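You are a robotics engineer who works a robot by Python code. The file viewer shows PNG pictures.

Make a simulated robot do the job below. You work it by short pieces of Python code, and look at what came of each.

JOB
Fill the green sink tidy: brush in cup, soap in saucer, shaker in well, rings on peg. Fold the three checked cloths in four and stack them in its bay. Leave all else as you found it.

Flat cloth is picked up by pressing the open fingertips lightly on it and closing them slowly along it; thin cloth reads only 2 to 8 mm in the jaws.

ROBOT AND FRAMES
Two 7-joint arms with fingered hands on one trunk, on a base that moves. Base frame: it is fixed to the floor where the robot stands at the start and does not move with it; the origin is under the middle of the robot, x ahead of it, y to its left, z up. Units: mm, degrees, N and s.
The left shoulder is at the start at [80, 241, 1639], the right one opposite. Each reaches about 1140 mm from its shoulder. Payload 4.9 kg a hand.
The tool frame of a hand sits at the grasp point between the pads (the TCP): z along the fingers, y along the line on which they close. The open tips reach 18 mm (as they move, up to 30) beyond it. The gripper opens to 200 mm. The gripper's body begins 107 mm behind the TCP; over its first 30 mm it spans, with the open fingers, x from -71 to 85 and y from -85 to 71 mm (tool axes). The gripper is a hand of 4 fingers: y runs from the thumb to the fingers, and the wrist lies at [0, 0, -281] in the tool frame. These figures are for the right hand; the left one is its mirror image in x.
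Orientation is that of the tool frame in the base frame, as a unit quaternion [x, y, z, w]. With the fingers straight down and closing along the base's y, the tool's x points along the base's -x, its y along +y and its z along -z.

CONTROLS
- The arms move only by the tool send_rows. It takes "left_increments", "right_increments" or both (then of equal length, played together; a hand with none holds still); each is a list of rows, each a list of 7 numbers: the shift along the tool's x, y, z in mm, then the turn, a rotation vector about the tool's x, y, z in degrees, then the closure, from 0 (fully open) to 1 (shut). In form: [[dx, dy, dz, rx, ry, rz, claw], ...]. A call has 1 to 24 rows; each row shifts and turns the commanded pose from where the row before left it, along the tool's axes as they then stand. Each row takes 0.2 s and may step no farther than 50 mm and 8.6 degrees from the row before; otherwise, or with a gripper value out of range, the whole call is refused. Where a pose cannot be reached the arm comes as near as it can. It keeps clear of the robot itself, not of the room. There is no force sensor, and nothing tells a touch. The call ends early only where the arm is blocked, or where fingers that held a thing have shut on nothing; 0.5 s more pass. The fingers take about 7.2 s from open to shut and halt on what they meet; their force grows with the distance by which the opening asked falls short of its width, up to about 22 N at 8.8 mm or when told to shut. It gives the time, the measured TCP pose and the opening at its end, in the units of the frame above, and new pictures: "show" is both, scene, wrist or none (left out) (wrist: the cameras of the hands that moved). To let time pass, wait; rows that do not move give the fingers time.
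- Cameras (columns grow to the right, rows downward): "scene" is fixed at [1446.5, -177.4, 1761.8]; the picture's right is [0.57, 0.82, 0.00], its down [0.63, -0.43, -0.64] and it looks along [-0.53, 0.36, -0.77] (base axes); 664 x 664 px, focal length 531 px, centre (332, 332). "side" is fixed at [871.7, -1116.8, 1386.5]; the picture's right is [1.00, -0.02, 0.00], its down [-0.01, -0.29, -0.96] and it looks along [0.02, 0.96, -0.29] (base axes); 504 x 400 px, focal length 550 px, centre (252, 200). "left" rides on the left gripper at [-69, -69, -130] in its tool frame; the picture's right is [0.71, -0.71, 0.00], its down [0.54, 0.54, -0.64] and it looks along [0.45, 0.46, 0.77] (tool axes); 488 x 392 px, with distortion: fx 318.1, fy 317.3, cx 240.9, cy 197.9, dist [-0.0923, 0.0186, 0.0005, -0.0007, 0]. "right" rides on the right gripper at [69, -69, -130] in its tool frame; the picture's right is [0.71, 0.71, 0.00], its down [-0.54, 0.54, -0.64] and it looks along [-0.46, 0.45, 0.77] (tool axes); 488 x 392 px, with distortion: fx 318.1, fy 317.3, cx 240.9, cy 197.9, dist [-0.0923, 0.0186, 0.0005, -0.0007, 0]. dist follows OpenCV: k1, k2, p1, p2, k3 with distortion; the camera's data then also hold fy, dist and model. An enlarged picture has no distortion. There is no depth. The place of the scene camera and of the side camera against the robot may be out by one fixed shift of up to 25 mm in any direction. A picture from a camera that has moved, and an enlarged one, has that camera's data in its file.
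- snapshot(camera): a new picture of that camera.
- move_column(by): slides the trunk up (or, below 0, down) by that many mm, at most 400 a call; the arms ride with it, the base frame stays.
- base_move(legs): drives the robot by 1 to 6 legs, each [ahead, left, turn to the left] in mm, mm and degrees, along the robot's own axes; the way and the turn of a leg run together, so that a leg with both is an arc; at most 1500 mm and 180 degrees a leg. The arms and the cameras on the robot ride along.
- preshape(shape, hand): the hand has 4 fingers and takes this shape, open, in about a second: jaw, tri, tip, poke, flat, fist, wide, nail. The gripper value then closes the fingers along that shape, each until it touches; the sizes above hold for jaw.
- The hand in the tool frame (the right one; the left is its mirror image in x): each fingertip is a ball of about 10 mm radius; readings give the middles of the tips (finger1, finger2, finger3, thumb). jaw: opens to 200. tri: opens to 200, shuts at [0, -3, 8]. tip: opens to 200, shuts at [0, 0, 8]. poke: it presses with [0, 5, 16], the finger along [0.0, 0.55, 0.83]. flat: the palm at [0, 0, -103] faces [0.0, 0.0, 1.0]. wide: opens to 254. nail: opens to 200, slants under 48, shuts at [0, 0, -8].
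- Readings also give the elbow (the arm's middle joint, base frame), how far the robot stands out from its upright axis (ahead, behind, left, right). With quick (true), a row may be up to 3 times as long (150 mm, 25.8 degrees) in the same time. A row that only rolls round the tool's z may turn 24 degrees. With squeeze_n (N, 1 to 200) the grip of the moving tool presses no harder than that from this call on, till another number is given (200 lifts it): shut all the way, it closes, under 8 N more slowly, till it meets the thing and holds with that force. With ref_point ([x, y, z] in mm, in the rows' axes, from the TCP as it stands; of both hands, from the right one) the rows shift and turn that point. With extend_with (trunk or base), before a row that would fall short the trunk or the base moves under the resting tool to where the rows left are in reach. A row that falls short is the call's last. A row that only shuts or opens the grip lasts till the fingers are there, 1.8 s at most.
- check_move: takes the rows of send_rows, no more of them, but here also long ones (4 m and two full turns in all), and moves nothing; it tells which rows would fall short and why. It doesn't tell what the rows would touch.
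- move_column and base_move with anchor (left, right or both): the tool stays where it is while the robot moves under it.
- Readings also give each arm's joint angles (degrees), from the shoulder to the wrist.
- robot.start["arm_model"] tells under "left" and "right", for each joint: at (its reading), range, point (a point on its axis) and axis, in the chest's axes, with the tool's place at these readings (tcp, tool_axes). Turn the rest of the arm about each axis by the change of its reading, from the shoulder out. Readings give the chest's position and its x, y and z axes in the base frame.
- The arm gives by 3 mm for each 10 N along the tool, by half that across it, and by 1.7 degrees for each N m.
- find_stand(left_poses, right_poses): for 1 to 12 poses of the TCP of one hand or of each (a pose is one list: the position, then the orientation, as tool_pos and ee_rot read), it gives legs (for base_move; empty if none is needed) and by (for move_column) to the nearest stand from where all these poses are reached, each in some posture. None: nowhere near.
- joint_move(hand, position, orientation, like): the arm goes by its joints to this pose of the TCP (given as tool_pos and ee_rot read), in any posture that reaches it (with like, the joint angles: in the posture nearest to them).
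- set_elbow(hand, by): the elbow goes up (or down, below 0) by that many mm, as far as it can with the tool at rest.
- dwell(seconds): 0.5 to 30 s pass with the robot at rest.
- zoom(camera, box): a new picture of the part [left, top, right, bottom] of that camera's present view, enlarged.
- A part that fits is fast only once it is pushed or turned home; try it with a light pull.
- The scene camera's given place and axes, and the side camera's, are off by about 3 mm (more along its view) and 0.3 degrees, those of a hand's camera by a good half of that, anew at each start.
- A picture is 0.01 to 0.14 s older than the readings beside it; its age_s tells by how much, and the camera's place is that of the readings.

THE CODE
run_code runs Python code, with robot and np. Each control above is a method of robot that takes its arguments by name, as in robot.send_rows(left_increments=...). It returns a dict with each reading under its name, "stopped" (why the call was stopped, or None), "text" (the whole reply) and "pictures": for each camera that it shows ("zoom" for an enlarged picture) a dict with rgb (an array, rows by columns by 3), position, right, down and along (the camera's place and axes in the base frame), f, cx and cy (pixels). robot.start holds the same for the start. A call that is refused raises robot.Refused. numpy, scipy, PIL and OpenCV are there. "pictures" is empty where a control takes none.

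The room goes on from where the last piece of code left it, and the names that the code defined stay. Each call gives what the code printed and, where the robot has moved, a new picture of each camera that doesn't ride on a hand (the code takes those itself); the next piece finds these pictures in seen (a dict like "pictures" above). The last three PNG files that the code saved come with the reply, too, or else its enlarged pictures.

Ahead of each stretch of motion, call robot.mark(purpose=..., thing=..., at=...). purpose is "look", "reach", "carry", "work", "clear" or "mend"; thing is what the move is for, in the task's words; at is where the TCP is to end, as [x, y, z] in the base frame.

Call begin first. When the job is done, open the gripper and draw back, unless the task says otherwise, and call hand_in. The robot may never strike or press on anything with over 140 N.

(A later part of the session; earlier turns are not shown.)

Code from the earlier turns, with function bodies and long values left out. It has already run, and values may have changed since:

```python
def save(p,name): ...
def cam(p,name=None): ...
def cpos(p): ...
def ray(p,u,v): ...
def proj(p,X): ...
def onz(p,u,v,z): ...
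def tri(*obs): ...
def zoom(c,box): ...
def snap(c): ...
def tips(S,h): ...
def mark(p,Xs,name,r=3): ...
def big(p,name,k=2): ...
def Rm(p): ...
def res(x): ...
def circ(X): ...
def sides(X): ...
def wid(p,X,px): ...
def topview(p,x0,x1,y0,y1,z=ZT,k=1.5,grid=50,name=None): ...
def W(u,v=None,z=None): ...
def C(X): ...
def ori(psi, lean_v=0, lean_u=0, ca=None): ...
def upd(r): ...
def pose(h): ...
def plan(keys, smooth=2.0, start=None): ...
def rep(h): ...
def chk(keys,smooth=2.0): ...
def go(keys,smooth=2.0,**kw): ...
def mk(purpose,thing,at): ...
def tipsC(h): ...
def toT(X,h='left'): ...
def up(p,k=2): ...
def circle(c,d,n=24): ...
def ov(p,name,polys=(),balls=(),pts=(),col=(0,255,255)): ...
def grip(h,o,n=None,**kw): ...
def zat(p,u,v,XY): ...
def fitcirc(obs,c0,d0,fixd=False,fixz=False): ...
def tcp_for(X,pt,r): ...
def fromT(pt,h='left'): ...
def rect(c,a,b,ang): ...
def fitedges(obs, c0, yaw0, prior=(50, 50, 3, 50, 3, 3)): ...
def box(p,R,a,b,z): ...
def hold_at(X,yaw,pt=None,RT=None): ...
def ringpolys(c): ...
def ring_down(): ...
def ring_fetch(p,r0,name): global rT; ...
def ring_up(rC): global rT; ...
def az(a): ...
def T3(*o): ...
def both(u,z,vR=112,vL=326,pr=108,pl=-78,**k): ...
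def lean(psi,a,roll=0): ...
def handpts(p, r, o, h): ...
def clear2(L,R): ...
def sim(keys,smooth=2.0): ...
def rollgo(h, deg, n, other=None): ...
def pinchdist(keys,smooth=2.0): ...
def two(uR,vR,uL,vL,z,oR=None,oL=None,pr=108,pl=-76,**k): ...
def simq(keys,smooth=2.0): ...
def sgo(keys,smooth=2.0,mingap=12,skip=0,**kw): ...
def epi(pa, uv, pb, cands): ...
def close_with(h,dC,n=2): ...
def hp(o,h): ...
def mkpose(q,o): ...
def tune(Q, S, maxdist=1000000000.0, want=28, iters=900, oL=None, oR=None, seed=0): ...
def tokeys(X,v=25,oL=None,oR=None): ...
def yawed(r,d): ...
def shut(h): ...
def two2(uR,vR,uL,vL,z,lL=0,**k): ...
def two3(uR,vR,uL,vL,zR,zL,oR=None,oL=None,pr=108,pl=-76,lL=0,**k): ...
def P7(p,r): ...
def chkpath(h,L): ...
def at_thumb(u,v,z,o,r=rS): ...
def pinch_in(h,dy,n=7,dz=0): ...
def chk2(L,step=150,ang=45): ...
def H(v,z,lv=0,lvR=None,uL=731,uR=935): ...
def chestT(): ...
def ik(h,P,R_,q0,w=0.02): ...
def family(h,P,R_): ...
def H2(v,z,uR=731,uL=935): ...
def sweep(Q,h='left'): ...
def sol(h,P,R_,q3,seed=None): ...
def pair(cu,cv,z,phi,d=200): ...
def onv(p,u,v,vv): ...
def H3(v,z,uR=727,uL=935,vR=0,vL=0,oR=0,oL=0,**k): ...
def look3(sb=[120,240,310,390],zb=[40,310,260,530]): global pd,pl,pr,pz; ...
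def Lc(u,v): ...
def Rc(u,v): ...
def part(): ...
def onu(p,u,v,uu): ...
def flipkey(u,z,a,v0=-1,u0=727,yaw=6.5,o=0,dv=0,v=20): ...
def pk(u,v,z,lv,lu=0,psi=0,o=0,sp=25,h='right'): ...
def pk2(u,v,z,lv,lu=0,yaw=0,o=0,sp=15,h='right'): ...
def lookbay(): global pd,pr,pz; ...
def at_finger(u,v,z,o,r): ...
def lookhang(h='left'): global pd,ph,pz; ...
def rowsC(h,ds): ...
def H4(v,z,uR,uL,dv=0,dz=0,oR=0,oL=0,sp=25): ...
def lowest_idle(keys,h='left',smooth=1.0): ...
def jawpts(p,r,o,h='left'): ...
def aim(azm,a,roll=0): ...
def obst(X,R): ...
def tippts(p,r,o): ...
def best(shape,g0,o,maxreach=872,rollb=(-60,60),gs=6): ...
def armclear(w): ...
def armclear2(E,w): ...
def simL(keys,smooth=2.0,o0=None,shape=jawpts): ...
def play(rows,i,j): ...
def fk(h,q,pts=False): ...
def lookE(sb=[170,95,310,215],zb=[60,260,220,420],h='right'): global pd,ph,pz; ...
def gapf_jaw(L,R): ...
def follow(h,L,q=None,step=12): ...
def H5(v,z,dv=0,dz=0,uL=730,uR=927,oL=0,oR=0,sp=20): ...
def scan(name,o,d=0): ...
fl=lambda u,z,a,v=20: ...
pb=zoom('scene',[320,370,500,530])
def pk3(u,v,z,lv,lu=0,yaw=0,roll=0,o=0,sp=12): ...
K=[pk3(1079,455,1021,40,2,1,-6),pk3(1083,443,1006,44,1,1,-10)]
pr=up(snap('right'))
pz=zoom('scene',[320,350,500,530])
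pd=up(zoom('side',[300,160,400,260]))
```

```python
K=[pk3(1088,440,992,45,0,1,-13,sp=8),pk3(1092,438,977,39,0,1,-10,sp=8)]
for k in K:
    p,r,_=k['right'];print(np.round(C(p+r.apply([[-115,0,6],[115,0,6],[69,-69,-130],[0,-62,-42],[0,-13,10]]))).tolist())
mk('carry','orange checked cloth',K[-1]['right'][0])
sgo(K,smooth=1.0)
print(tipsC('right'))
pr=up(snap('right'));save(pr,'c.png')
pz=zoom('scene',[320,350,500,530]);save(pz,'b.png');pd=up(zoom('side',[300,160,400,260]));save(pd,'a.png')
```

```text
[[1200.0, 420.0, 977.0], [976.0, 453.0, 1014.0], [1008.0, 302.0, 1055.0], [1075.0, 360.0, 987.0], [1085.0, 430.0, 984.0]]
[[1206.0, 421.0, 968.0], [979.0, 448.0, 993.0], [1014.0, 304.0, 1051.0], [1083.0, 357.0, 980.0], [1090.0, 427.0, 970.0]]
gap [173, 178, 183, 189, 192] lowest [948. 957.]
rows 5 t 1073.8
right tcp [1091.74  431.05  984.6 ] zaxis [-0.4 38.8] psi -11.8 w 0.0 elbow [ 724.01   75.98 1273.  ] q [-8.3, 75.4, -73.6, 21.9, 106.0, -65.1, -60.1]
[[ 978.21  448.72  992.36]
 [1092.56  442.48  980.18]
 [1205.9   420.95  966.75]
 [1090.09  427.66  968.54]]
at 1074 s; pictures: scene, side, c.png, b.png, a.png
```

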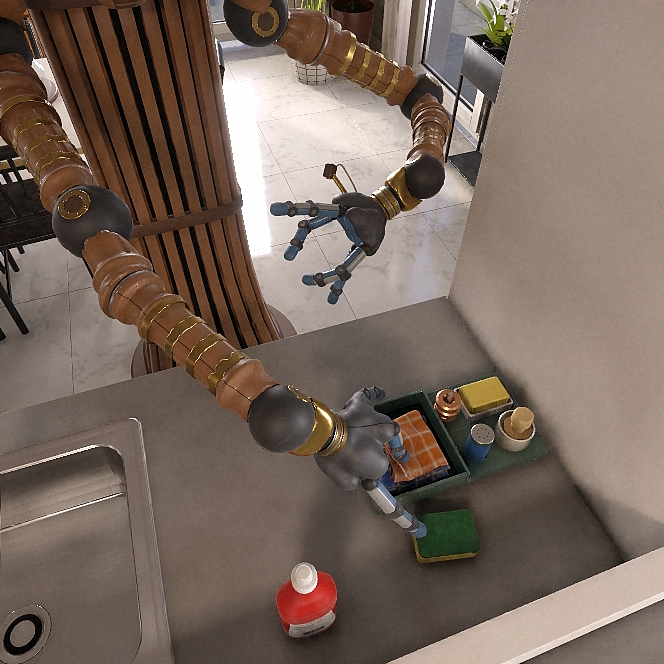

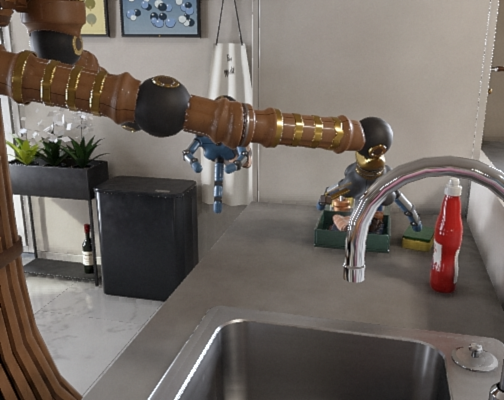

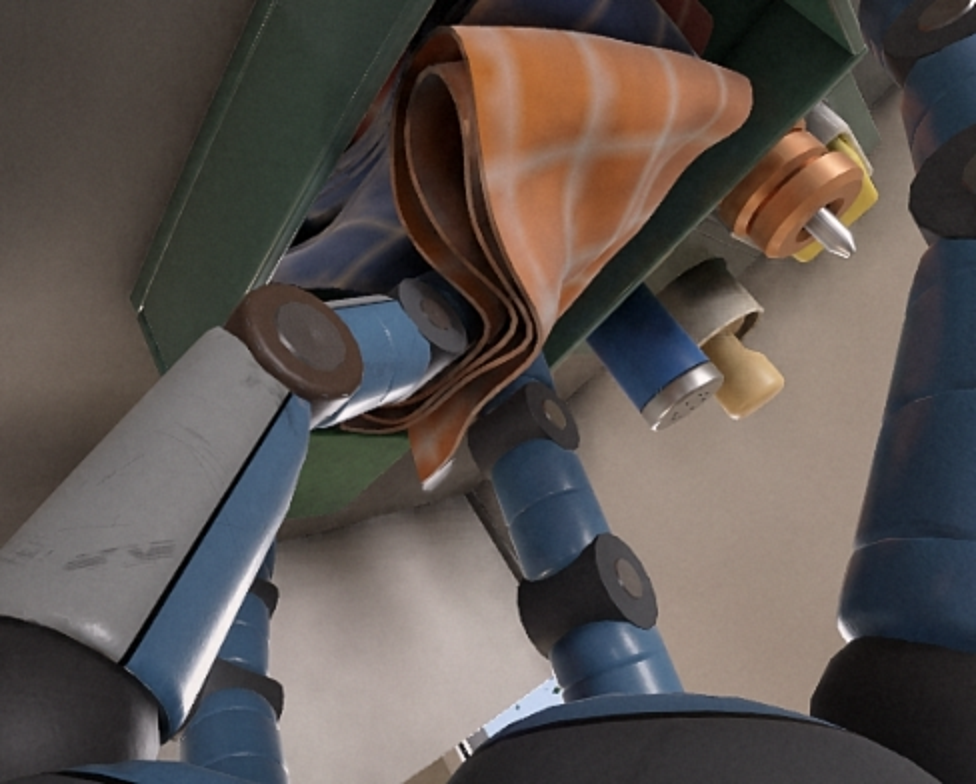

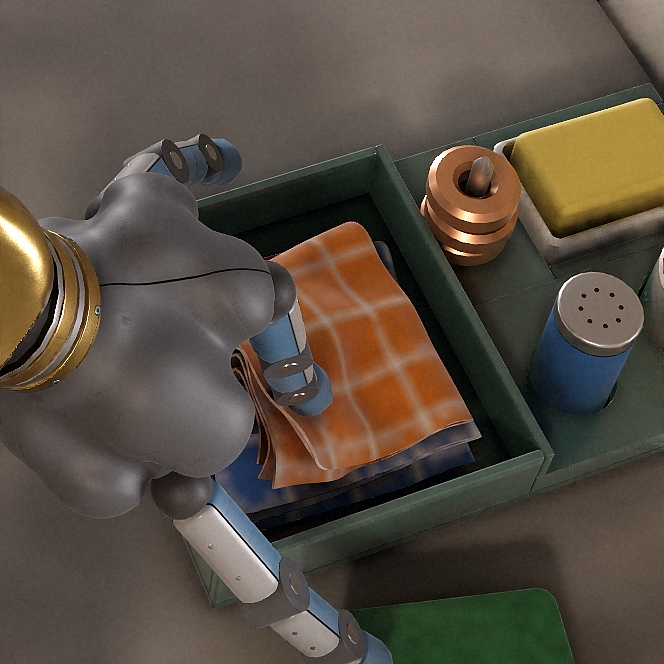

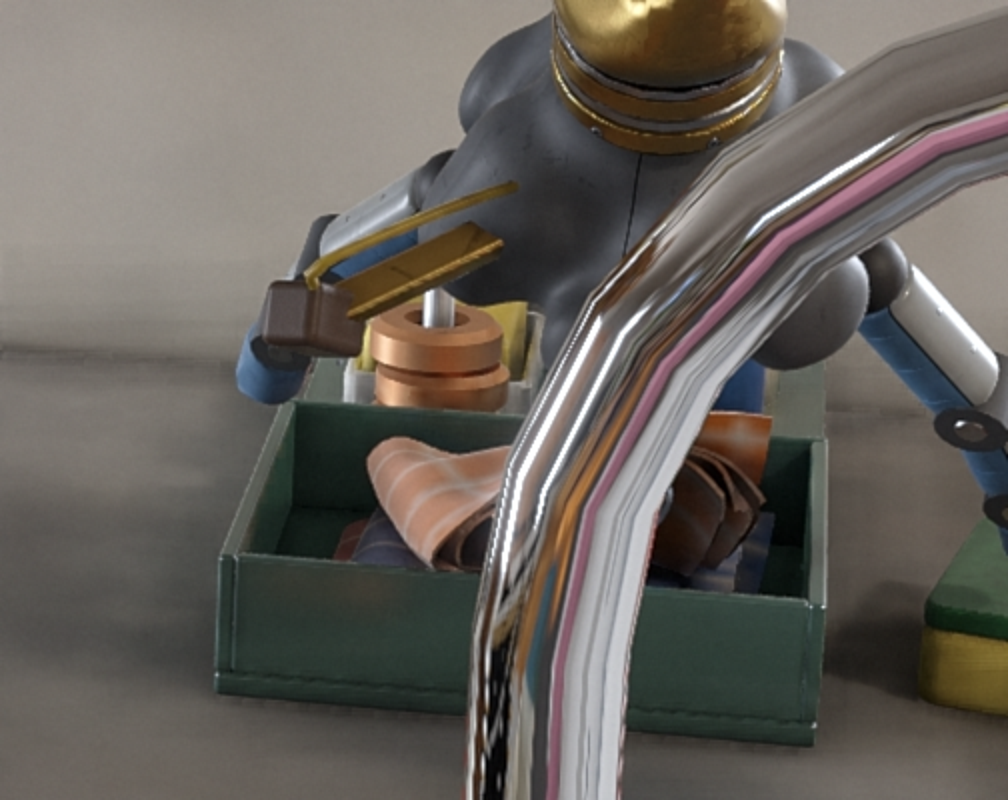

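```python
K=[pk3(1089,437,970,33,0,1,-8,sp=5),pk3(1087,436,965,28,0,1,-7,sp=5)]
for k in K:
    p,r,_=k['right'];print(np.round(C(p+r.apply([[-115,0,6],[115,0,6],[69,-69,-130],[0,-62,-42],[0,-13,10]]))).tolist())
mk('carry','orange checked cloth',K[-1]['right'][0])
sgo(K,smooth=1.0)
print(tipsC('right'))
pr=up(snap('right'));save(pr,'c.png')
pz=zoom('scene',[320,350,500,530]);save(pz,'b.png');pd=up(zoom('side',[300,160,400,260]));save(pd,'a.png')
```

```text
[[1203.0, 423.0, 965.0], [975.0, 446.0, 983.0], [1013.0, 310.0, 1056.0], [1082.0, 357.0, 981.0], [1087.0, 426.0, 964.0]]
[[1201.0, 423.0, 963.0], [973.0, 444.0, 976.0], [1012.0, 315.0, 1061.0], [1081.0, 357.0, 983.0], [1086.0, 424.0, 960.0]]
gap [194, 195, 196, 197] lowest [948. 952.]
rows 4 t 1074.8
right tcp [1088.82  431.1   979.3 ] zaxis [-0.7 33.5] psi -9.1 w 0.0 elbow [ 707.7   136.83 1295.  ] q [-16.5, 78.4, -75.9, 7.4, 107.1, -68.3, -66.0]
[[ 974.79  446.4   983.95]
 [1089.67  443.62  973.67]
 [1203.47  422.42  963.91]
 [1087.5   426.2   963.6 ]]
at 1075 s; pictures: scene, side, c.png, b.png, a.png
```

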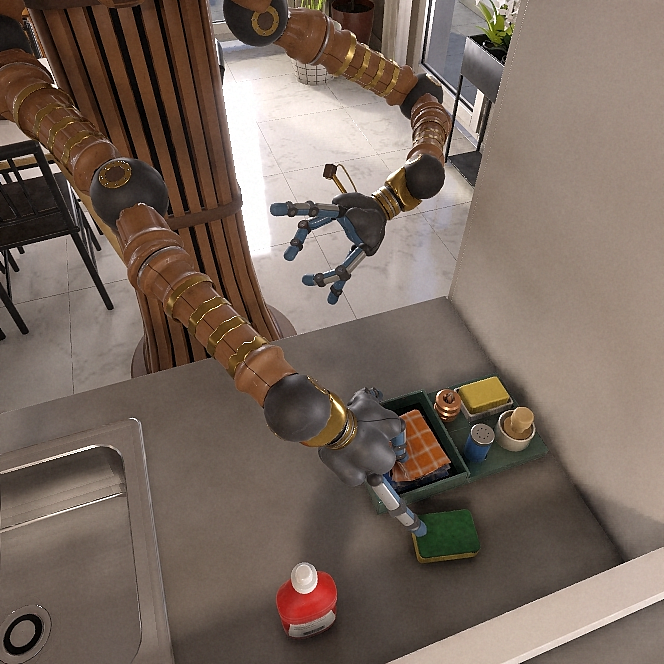

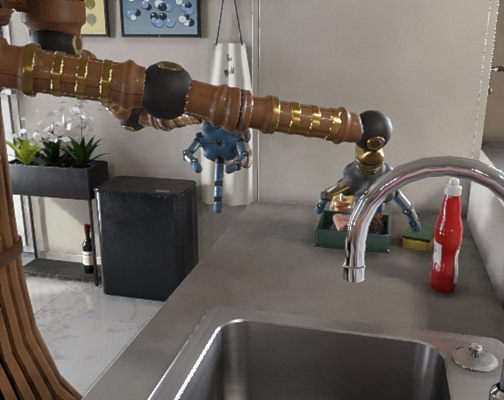

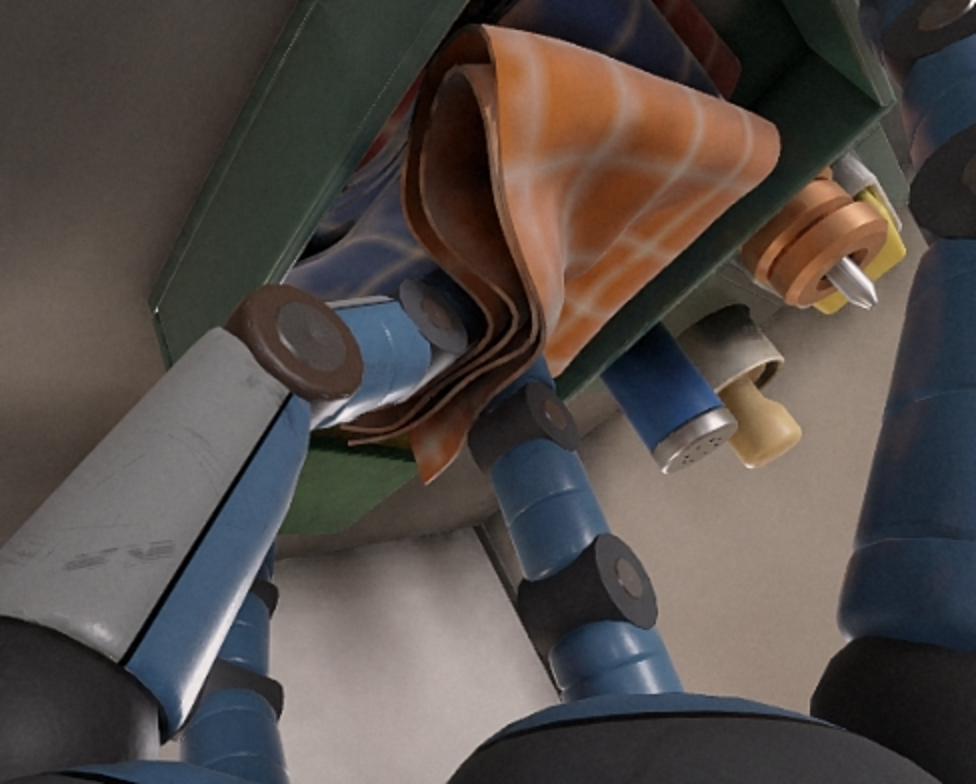

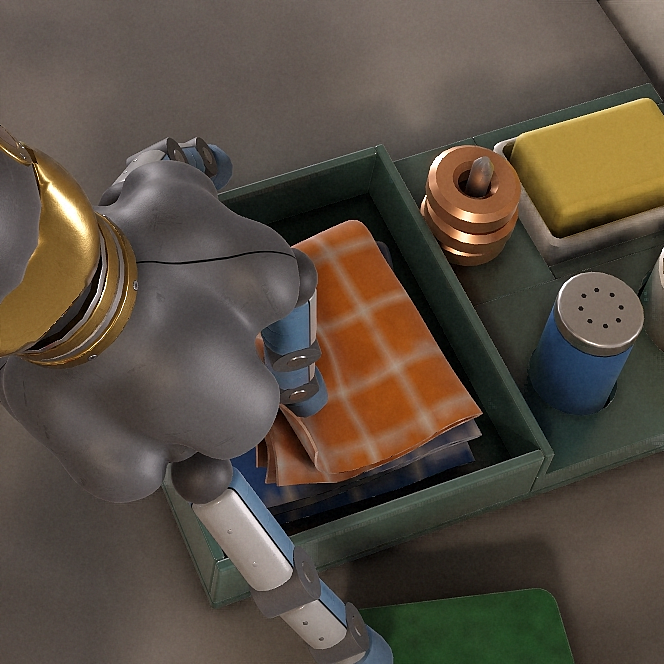

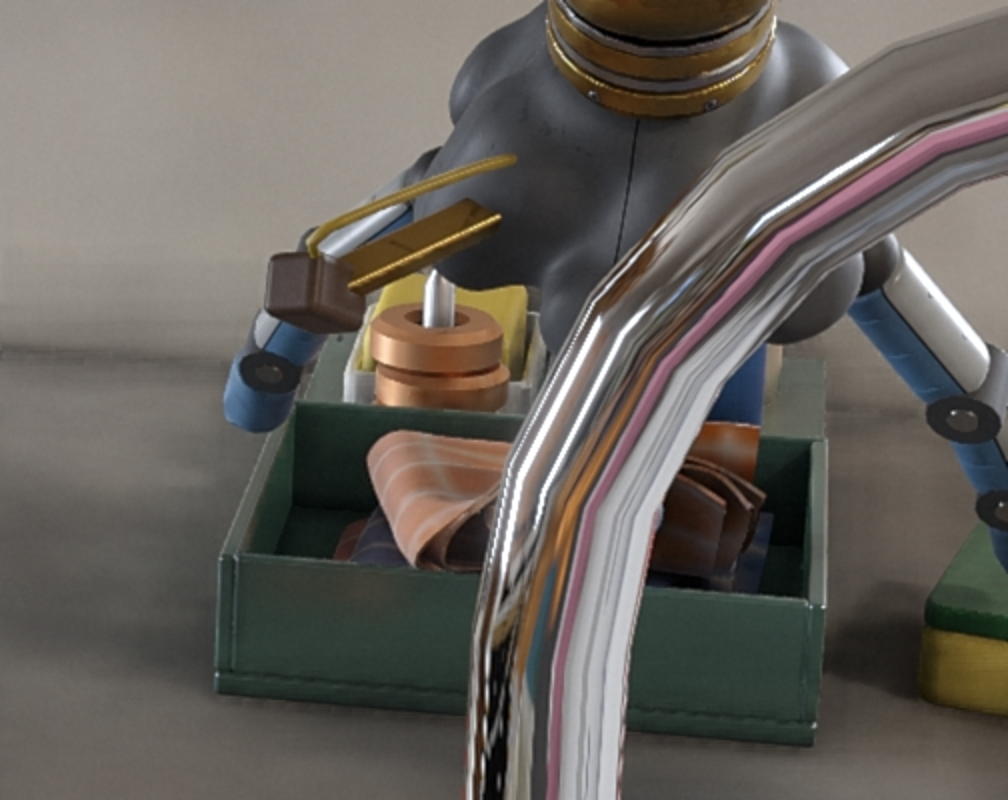

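```python
print('blue near corners',np.round(C(onz(pb,145,260,940))),np.round(C(onz(pb,385,200,942))))
K=[pk3(1084,440,990,42,2,1,-11,sp=8),pk3(1066,443,996,48,2,0,-16,sp=8)]
for k in K:
    p,r,_=k['right'];print(np.round(C(p+r.apply([[-115,0,6],[115,0,6],[69,-69,-130],[0,-62,-42],[0,-13,10]]))).tolist())
mk('mend','orange checked cloth',K[-1]['right'][0])
sgo(K,smooth=1.0)
print(tipsC('right'))
pr=up(snap('right'));save(pr,'c.png')
pz=zoom('scene',[320,350,500,530]);save(pz,'b.png');pd=up(zoom('side',[300,160,400,260]));save(pd,'a.png')
```

```text
blue near corners [1005.  402.  940.] [1014.  524.  942.]
[[1197.0, 421.0, 983.0], [971.0, 452.0, 1005.0], [1002.0, 305.0, 1056.0], [1073.0, 359.0, 988.0], [1082.0, 430.0, 982.0]]
[[1177.0, 417.0, 979.0], [955.0, 462.0, 1019.0], [977.0, 308.0, 1052.0], [1048.0, 364.0, 987.0], [1063.0, 434.0, 987.0]]
gap [191, 185, 179, 172, 164, 160] lowest [948. 957.]
rows 6 t 1076.4
right tcp [1065.93  433.87 1003.9 ] zaxis [ 1.9 47.9] psi -21.4 w 0.0 elbow [ 729.16  -28.24 1235.  ] q [5.7, 70.5, -77.0, 48.5, 106.1, -55.0, -45.2]
[[ 954.92  460.51 1018.97]
 [1068.18  447.22 1001.49]
 [1178.06  416.21  980.04]
 [1063.54  433.26  987.58]]
at 1076 s; pictures: scene, side, c.png, b.png, a.png
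```

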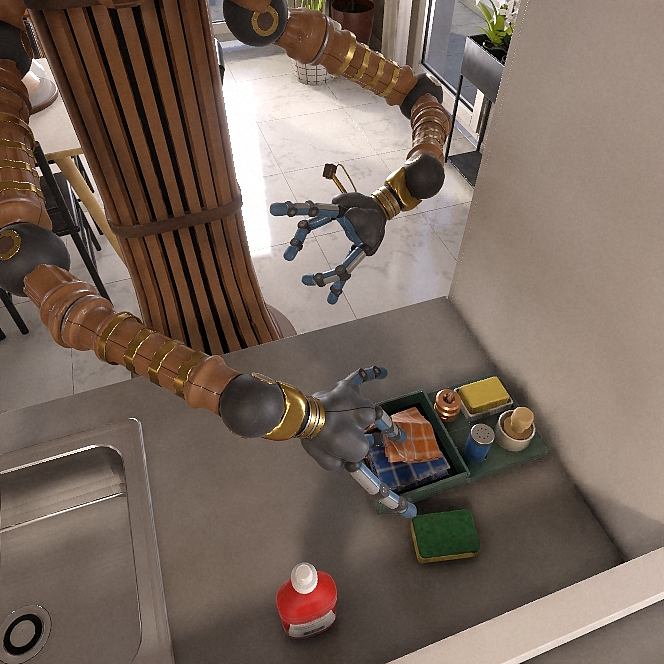

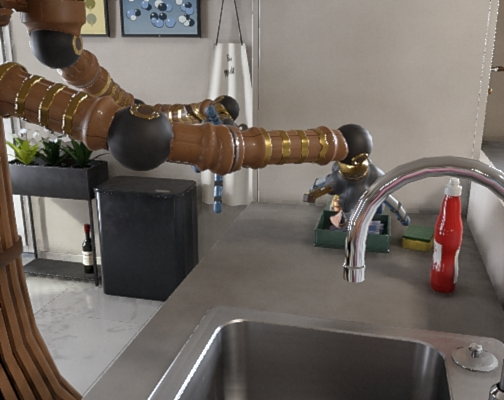

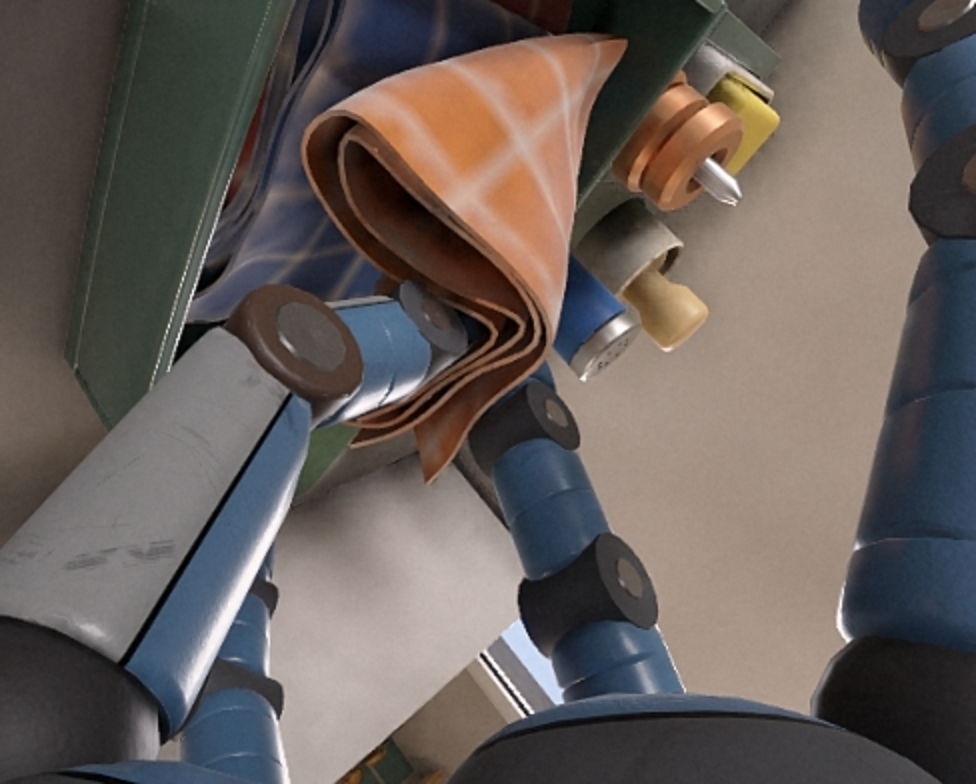

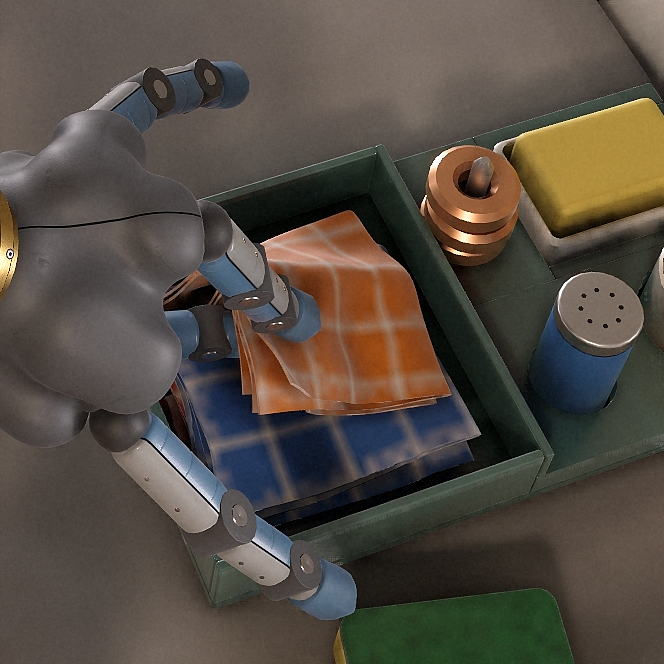

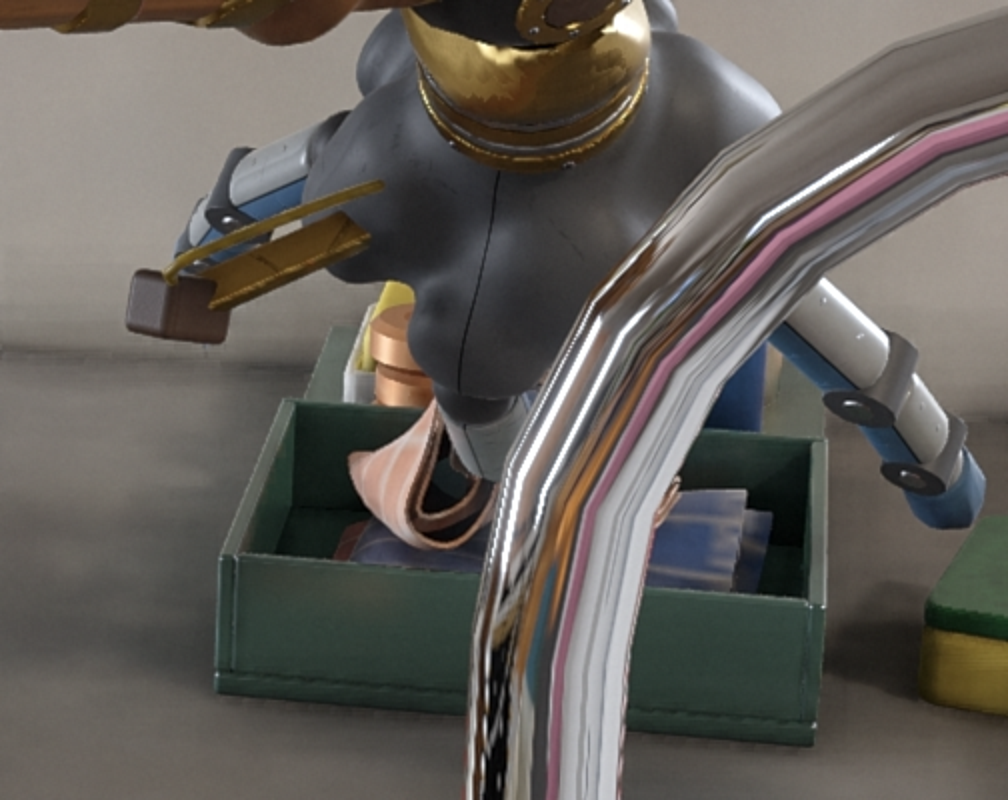

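```python
K=[pk3(1063,465,1030,38,3,1,-8,sp=14),pk3(1054,490,1061,33,4,1,-2,sp=14),pk3(1051,497,1056,32,4,1,0,sp=8),
   pk3(1051,495,1035,32,4,1,0,sp=10),pk3(1054,476,1028,34,3,1,0,sp=12),pk3(1061,455,1017,40,2,1,-6),pk3(1067,443,1002,44,1,1,-10)]
print(np.round(simq(K,1.0).min(0)))
mk('mend','orange checked cloth',K[-1]['right'][0])
sgo(K,smooth=1.0)
print(tipsC('right'))
pr=up(snap('right'));save(pr,'c.png')
pz=zoom('scene',[320,350,500,530]);save(pz,'b.png');pd=up(zoom('side',[300,160,400,260]));save(pd,'a.png')
```

```text
[136. 948. 976.]
gap [158, 154, 151, 147, 143, 139, 136, 136, 138, 142, 143, 144, 145, 148, 151, 156, 159] lowest [948. 976.]
rows 17 t 1080.2
right tcp [1065.73  435.78 1009.5 ] zaxis [ 0.2 44.2] psi -12.5 w 0.0 elbow [ 733.19   -8.53 1249.  ] q [3.0, 72.5, -76.3, 44.8, 104.8, -59.4, -50.0]
[[ 952.17  453.05 1017.66]
 [1066.91  449.11 1006.29]
 [1180.06  427.    992.02]
 [1064.25  433.93  993.17]]
at 1080 s; pictures: scene, side, c.png, b.png, a.png
```

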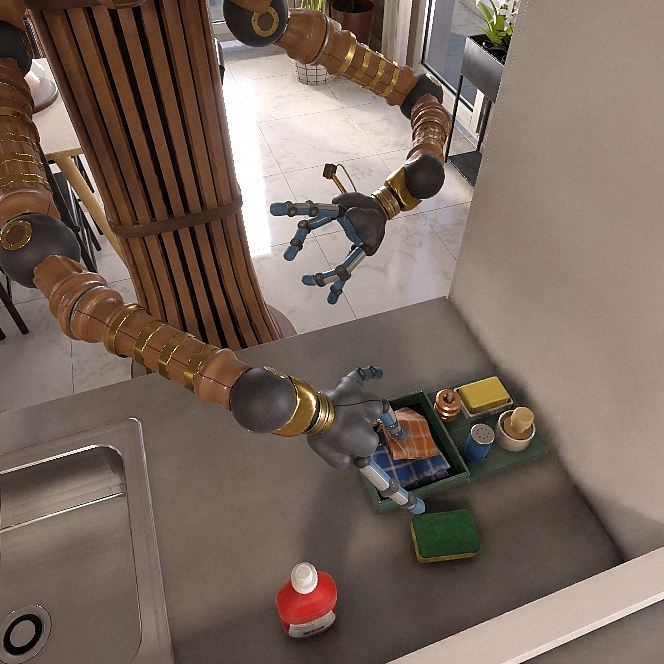

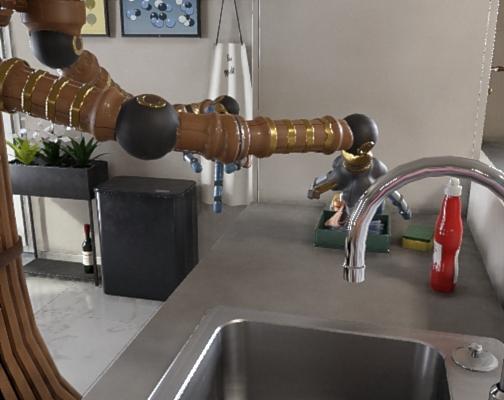

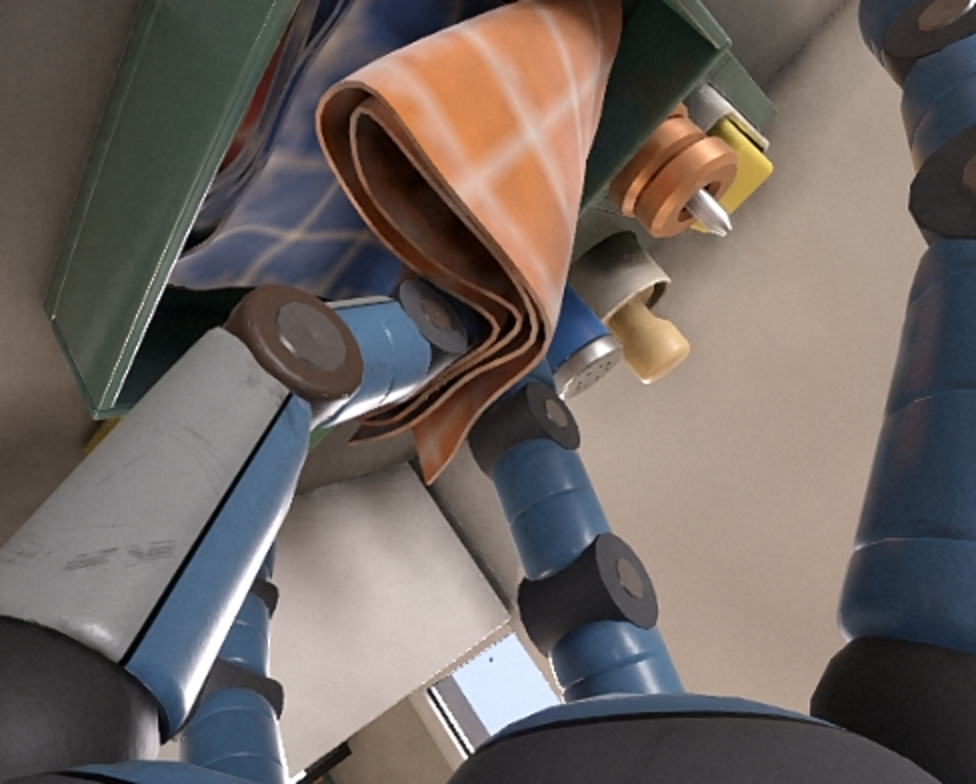

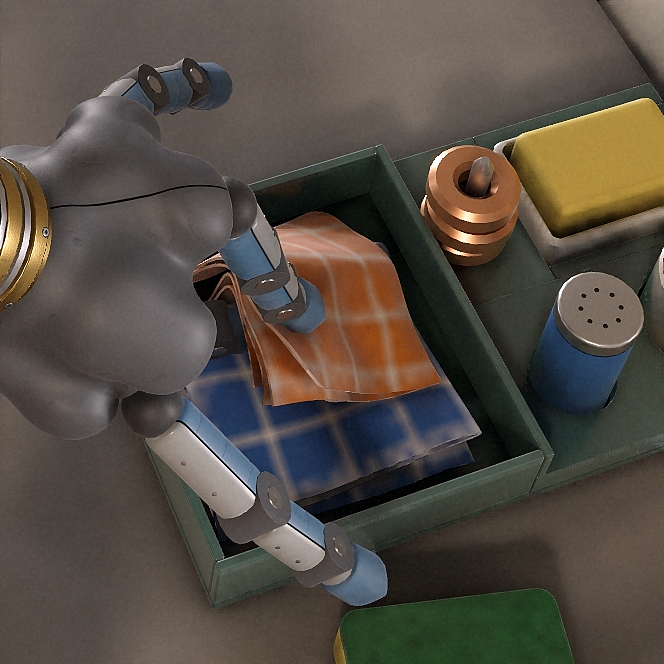

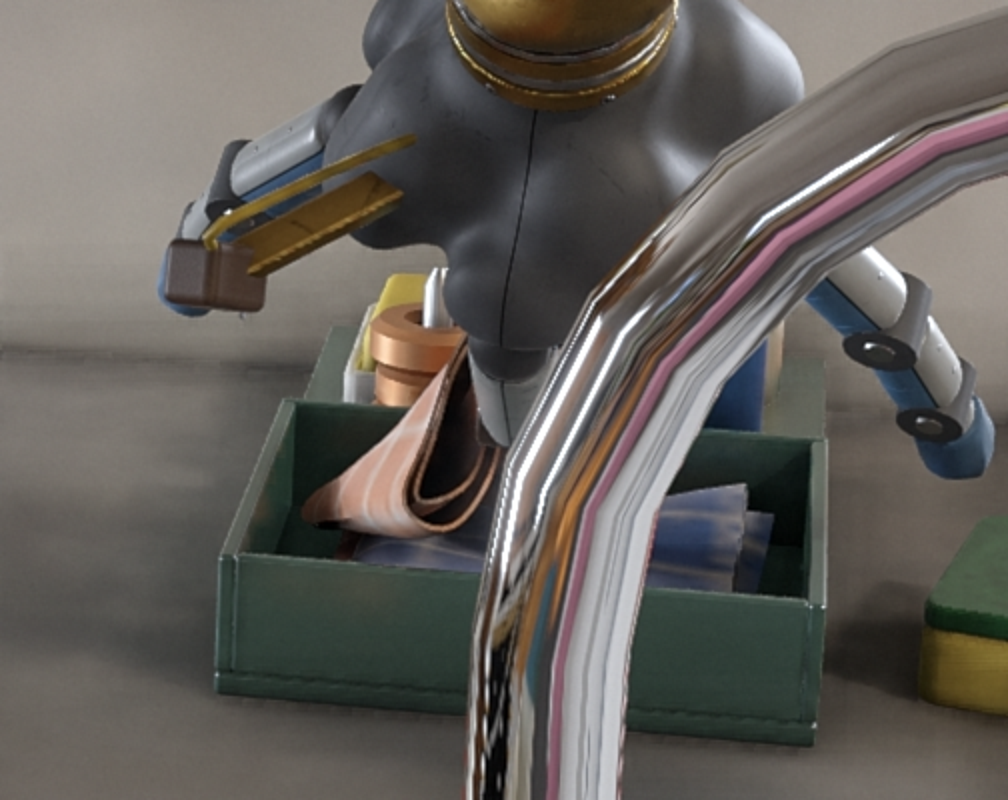

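```python
print('near open');T3((pd,428,536),(pr,330,90))
print('centre');T3((pd,303,512),(pz,318,212))
print([np.round(onv(pd,303,512,v_)) for v_ in (490,500,510)])
print('far left',np.round(C(onz(pz,441,381,948))))
pr2=up(zoom('right',[130,0,330,160]));save(pr2,'a.png')
```

```text
near open
[1031.13  393.23  962.34] [0.3, 0.3]
centre
[982.46 504.08 928.23] [0.1, 0.1]
[array([984., 490., 933.]), array([983., 500., 930.]), array([982., 510., 926.])]
far left [1094.  513.  948.]
at 1080 s; pictures: a.png
```

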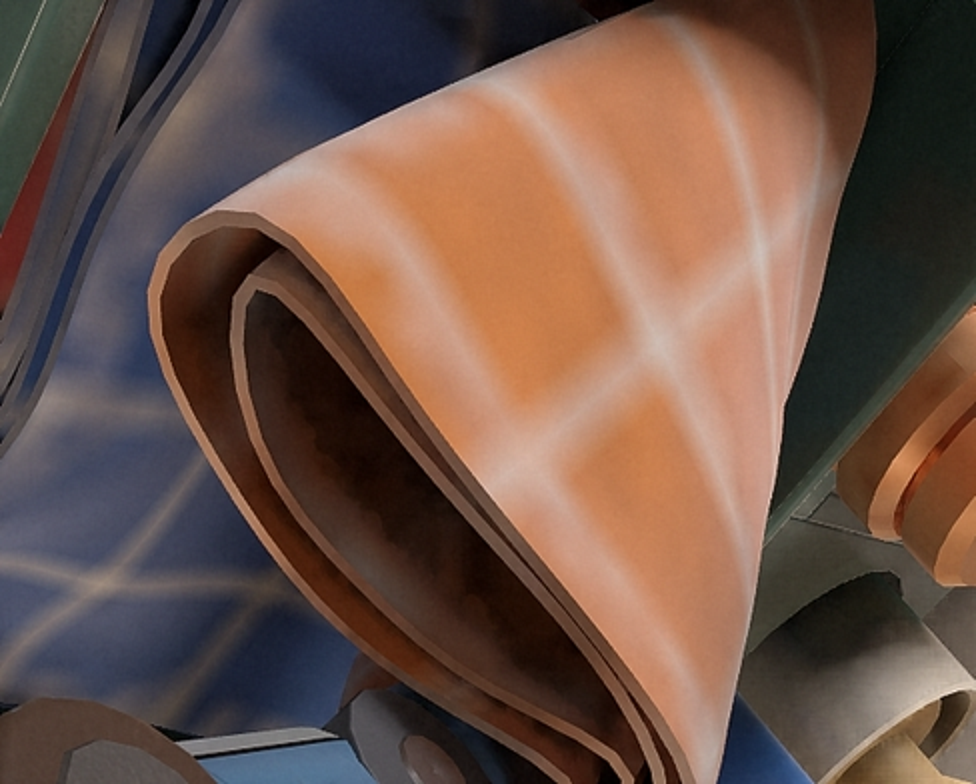

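```python
K=[pk3(1067,442,988,44,1,1,-12,sp=7),pk3(1067,441,976,39,1,1,-10,sp=6),pk3(1067,440,968,33,1,1,-8,sp=5)]
for k in K:
    p,r,_=k['right'];print(np.round(C(p+r.apply([[-115,0,6],[115,0,6],[69,-69,-130],[0,-62,-42],[0,-13,10]]))).tolist())
mk('mend','orange checked cloth',K[-1]['right'][0])
sgo(K,smooth=1.0)
print(tipsC('right'))
pr=up(snap('right'));save(pr,'c.png')
pz=zoom('scene',[320,350,500,530]);save(pz,'b.png');pd=up(zoom('side',[300,160,400,260]));save(pd,'a.png')
```

```text
[[1180.0, 423.0, 977.0], [954.0, 454.0, 1006.0], [986.0, 305.0, 1051.0], [1055.0, 361.0, 984.0], [1065.0, 432.0, 980.0]]
[[1181.0, 424.0, 969.0], [953.0, 452.0, 991.0], [987.0, 308.0, 1049.0], [1057.0, 360.0, 979.0], [1065.0, 430.0, 969.0]]
[[1181.0, 425.0, 965.0], [953.0, 449.0, 979.0], [989.0, 313.0, 1053.0], [1059.0, 360.0, 979.0], [1065.0, 429.0, 962.0]]
gap [159, 163, 166, 170, 174, 178, 179] lowest [948. 954.]
rows 7 t 1082.1
right tcp [1067.87  433.56  977.4 ] zaxis [ 0.2 33.2] psi -8.4 w 0.0 elbow [ 732.88   39.01 1271.  ] q [-3.1, 75.9, -81.8, 36.7, 102.3, -62.7, -49.6]
[[ 953.78  448.9   980.03]
 [1068.82  446.05  971.72]
 [1182.76  424.78  964.01]
 [1066.7   429.25  963.46]]
at 1082 s; pictures: scene, side, c.png, b.png, a.png
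```

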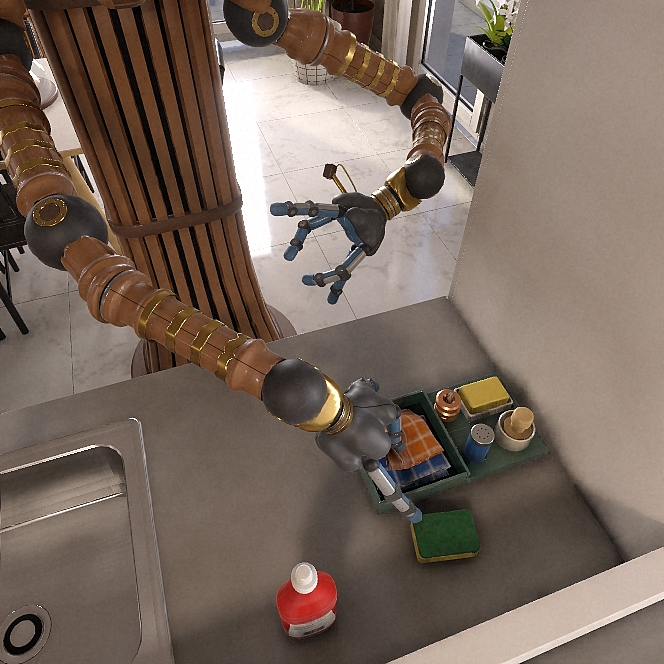

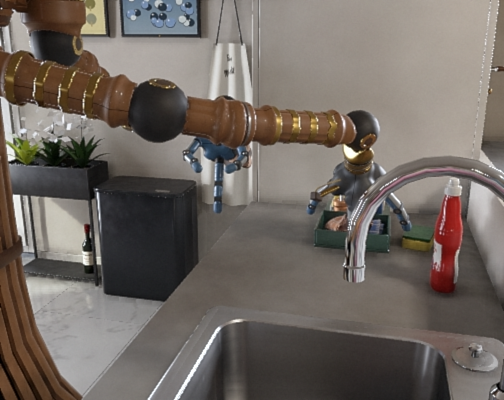

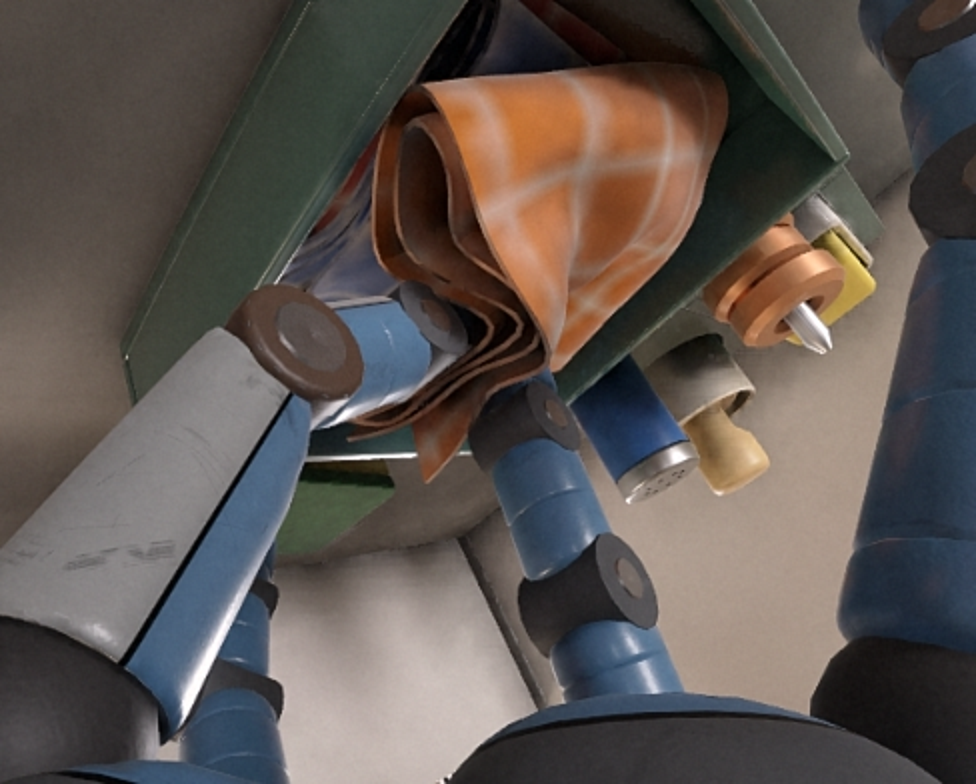

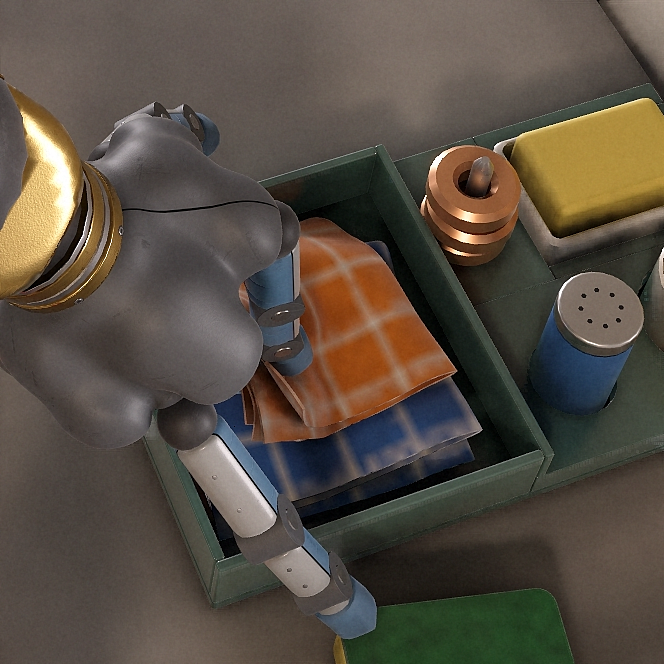

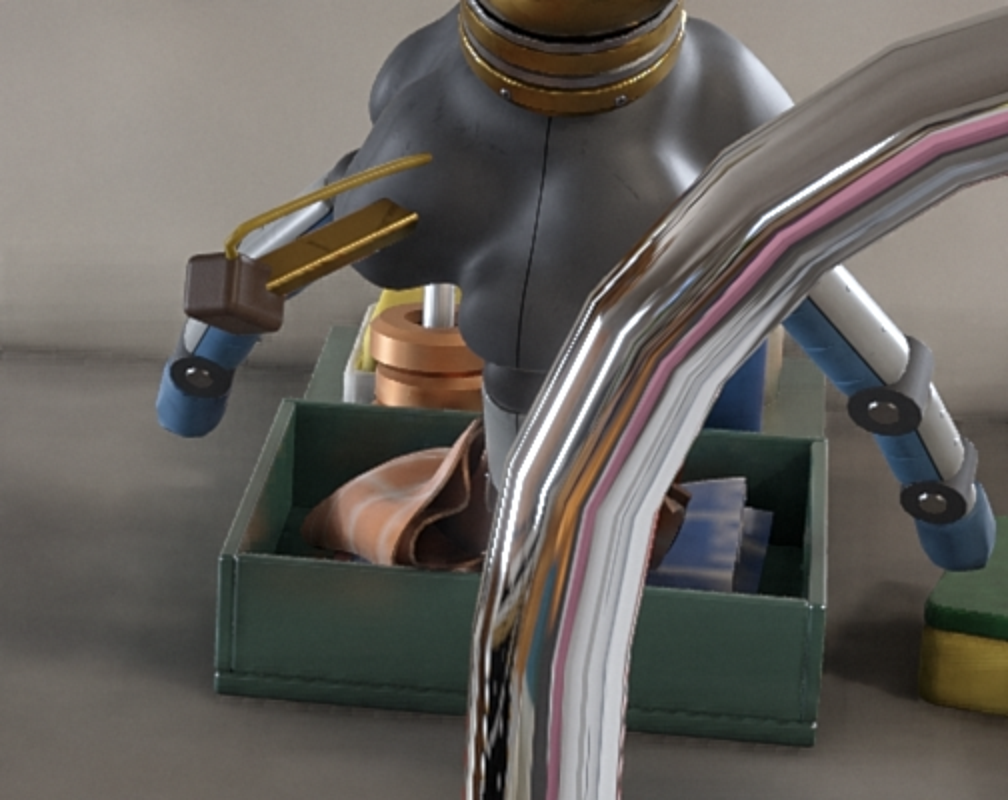

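```python
K=[pk3(1080,440,969,34,3,1,-9,sp=5),pk3(1094,439,969,36,5,1,-10,sp=5)]
for k in K:
    p,r,_=k['right'];print(np.round(C(p+r.apply([[-115,0,6],[115,0,6],[69,-69,-130],[0,-62,-42],[0,-13,10]]))).tolist())
chk2(K)
mk('mend','orange checked cloth',K[-1]['right'][0])
sgo(K,smooth=1.0)
print(tipsC('right'))
pr=up(snap('right'));save(pr,'c.png')
pz=zoom('scene',[320,350,500,530]);save(pz,'b.png');pd=up(zoom('side',[300,160,400,260]));save(pd,'a.png')
```

```text
[[1194.0, 423.0, 969.0], [966.0, 452.0, 978.0], [997.0, 313.0, 1050.0], [1070.0, 360.0, 978.0], [1078.0, 429.0, 963.0]]
[[1207.0, 419.0, 971.0], [980.0, 453.0, 976.0], [1007.0, 312.0, 1043.0], [1082.0, 359.0, 975.0], [1092.0, 428.0, 962.0]]
[1, 2] every row is in reach
gap [181, 185, 189, 193, 197, 201, 203] lowest [948. 955.]
rows 7 t 1083.9
right tcp [1092.79  433.3   977.6 ] zaxis [ 4.  35.6] psi -9.4 w 0.0 elbow [ 731.65   39.72 1266.  ] q [-3.4, 75.1, -80.1, 34.6, 101.6, -58.8, -51.0]
[[ 979.5   453.82  975.3 ]
 [1094.58  445.97  972.55]
 [1207.71  419.76  969.5 ]
 [1092.15  429.66  963.44]]
at 1084 s; pictures: scene, side, c.png, b.png, a.png
```

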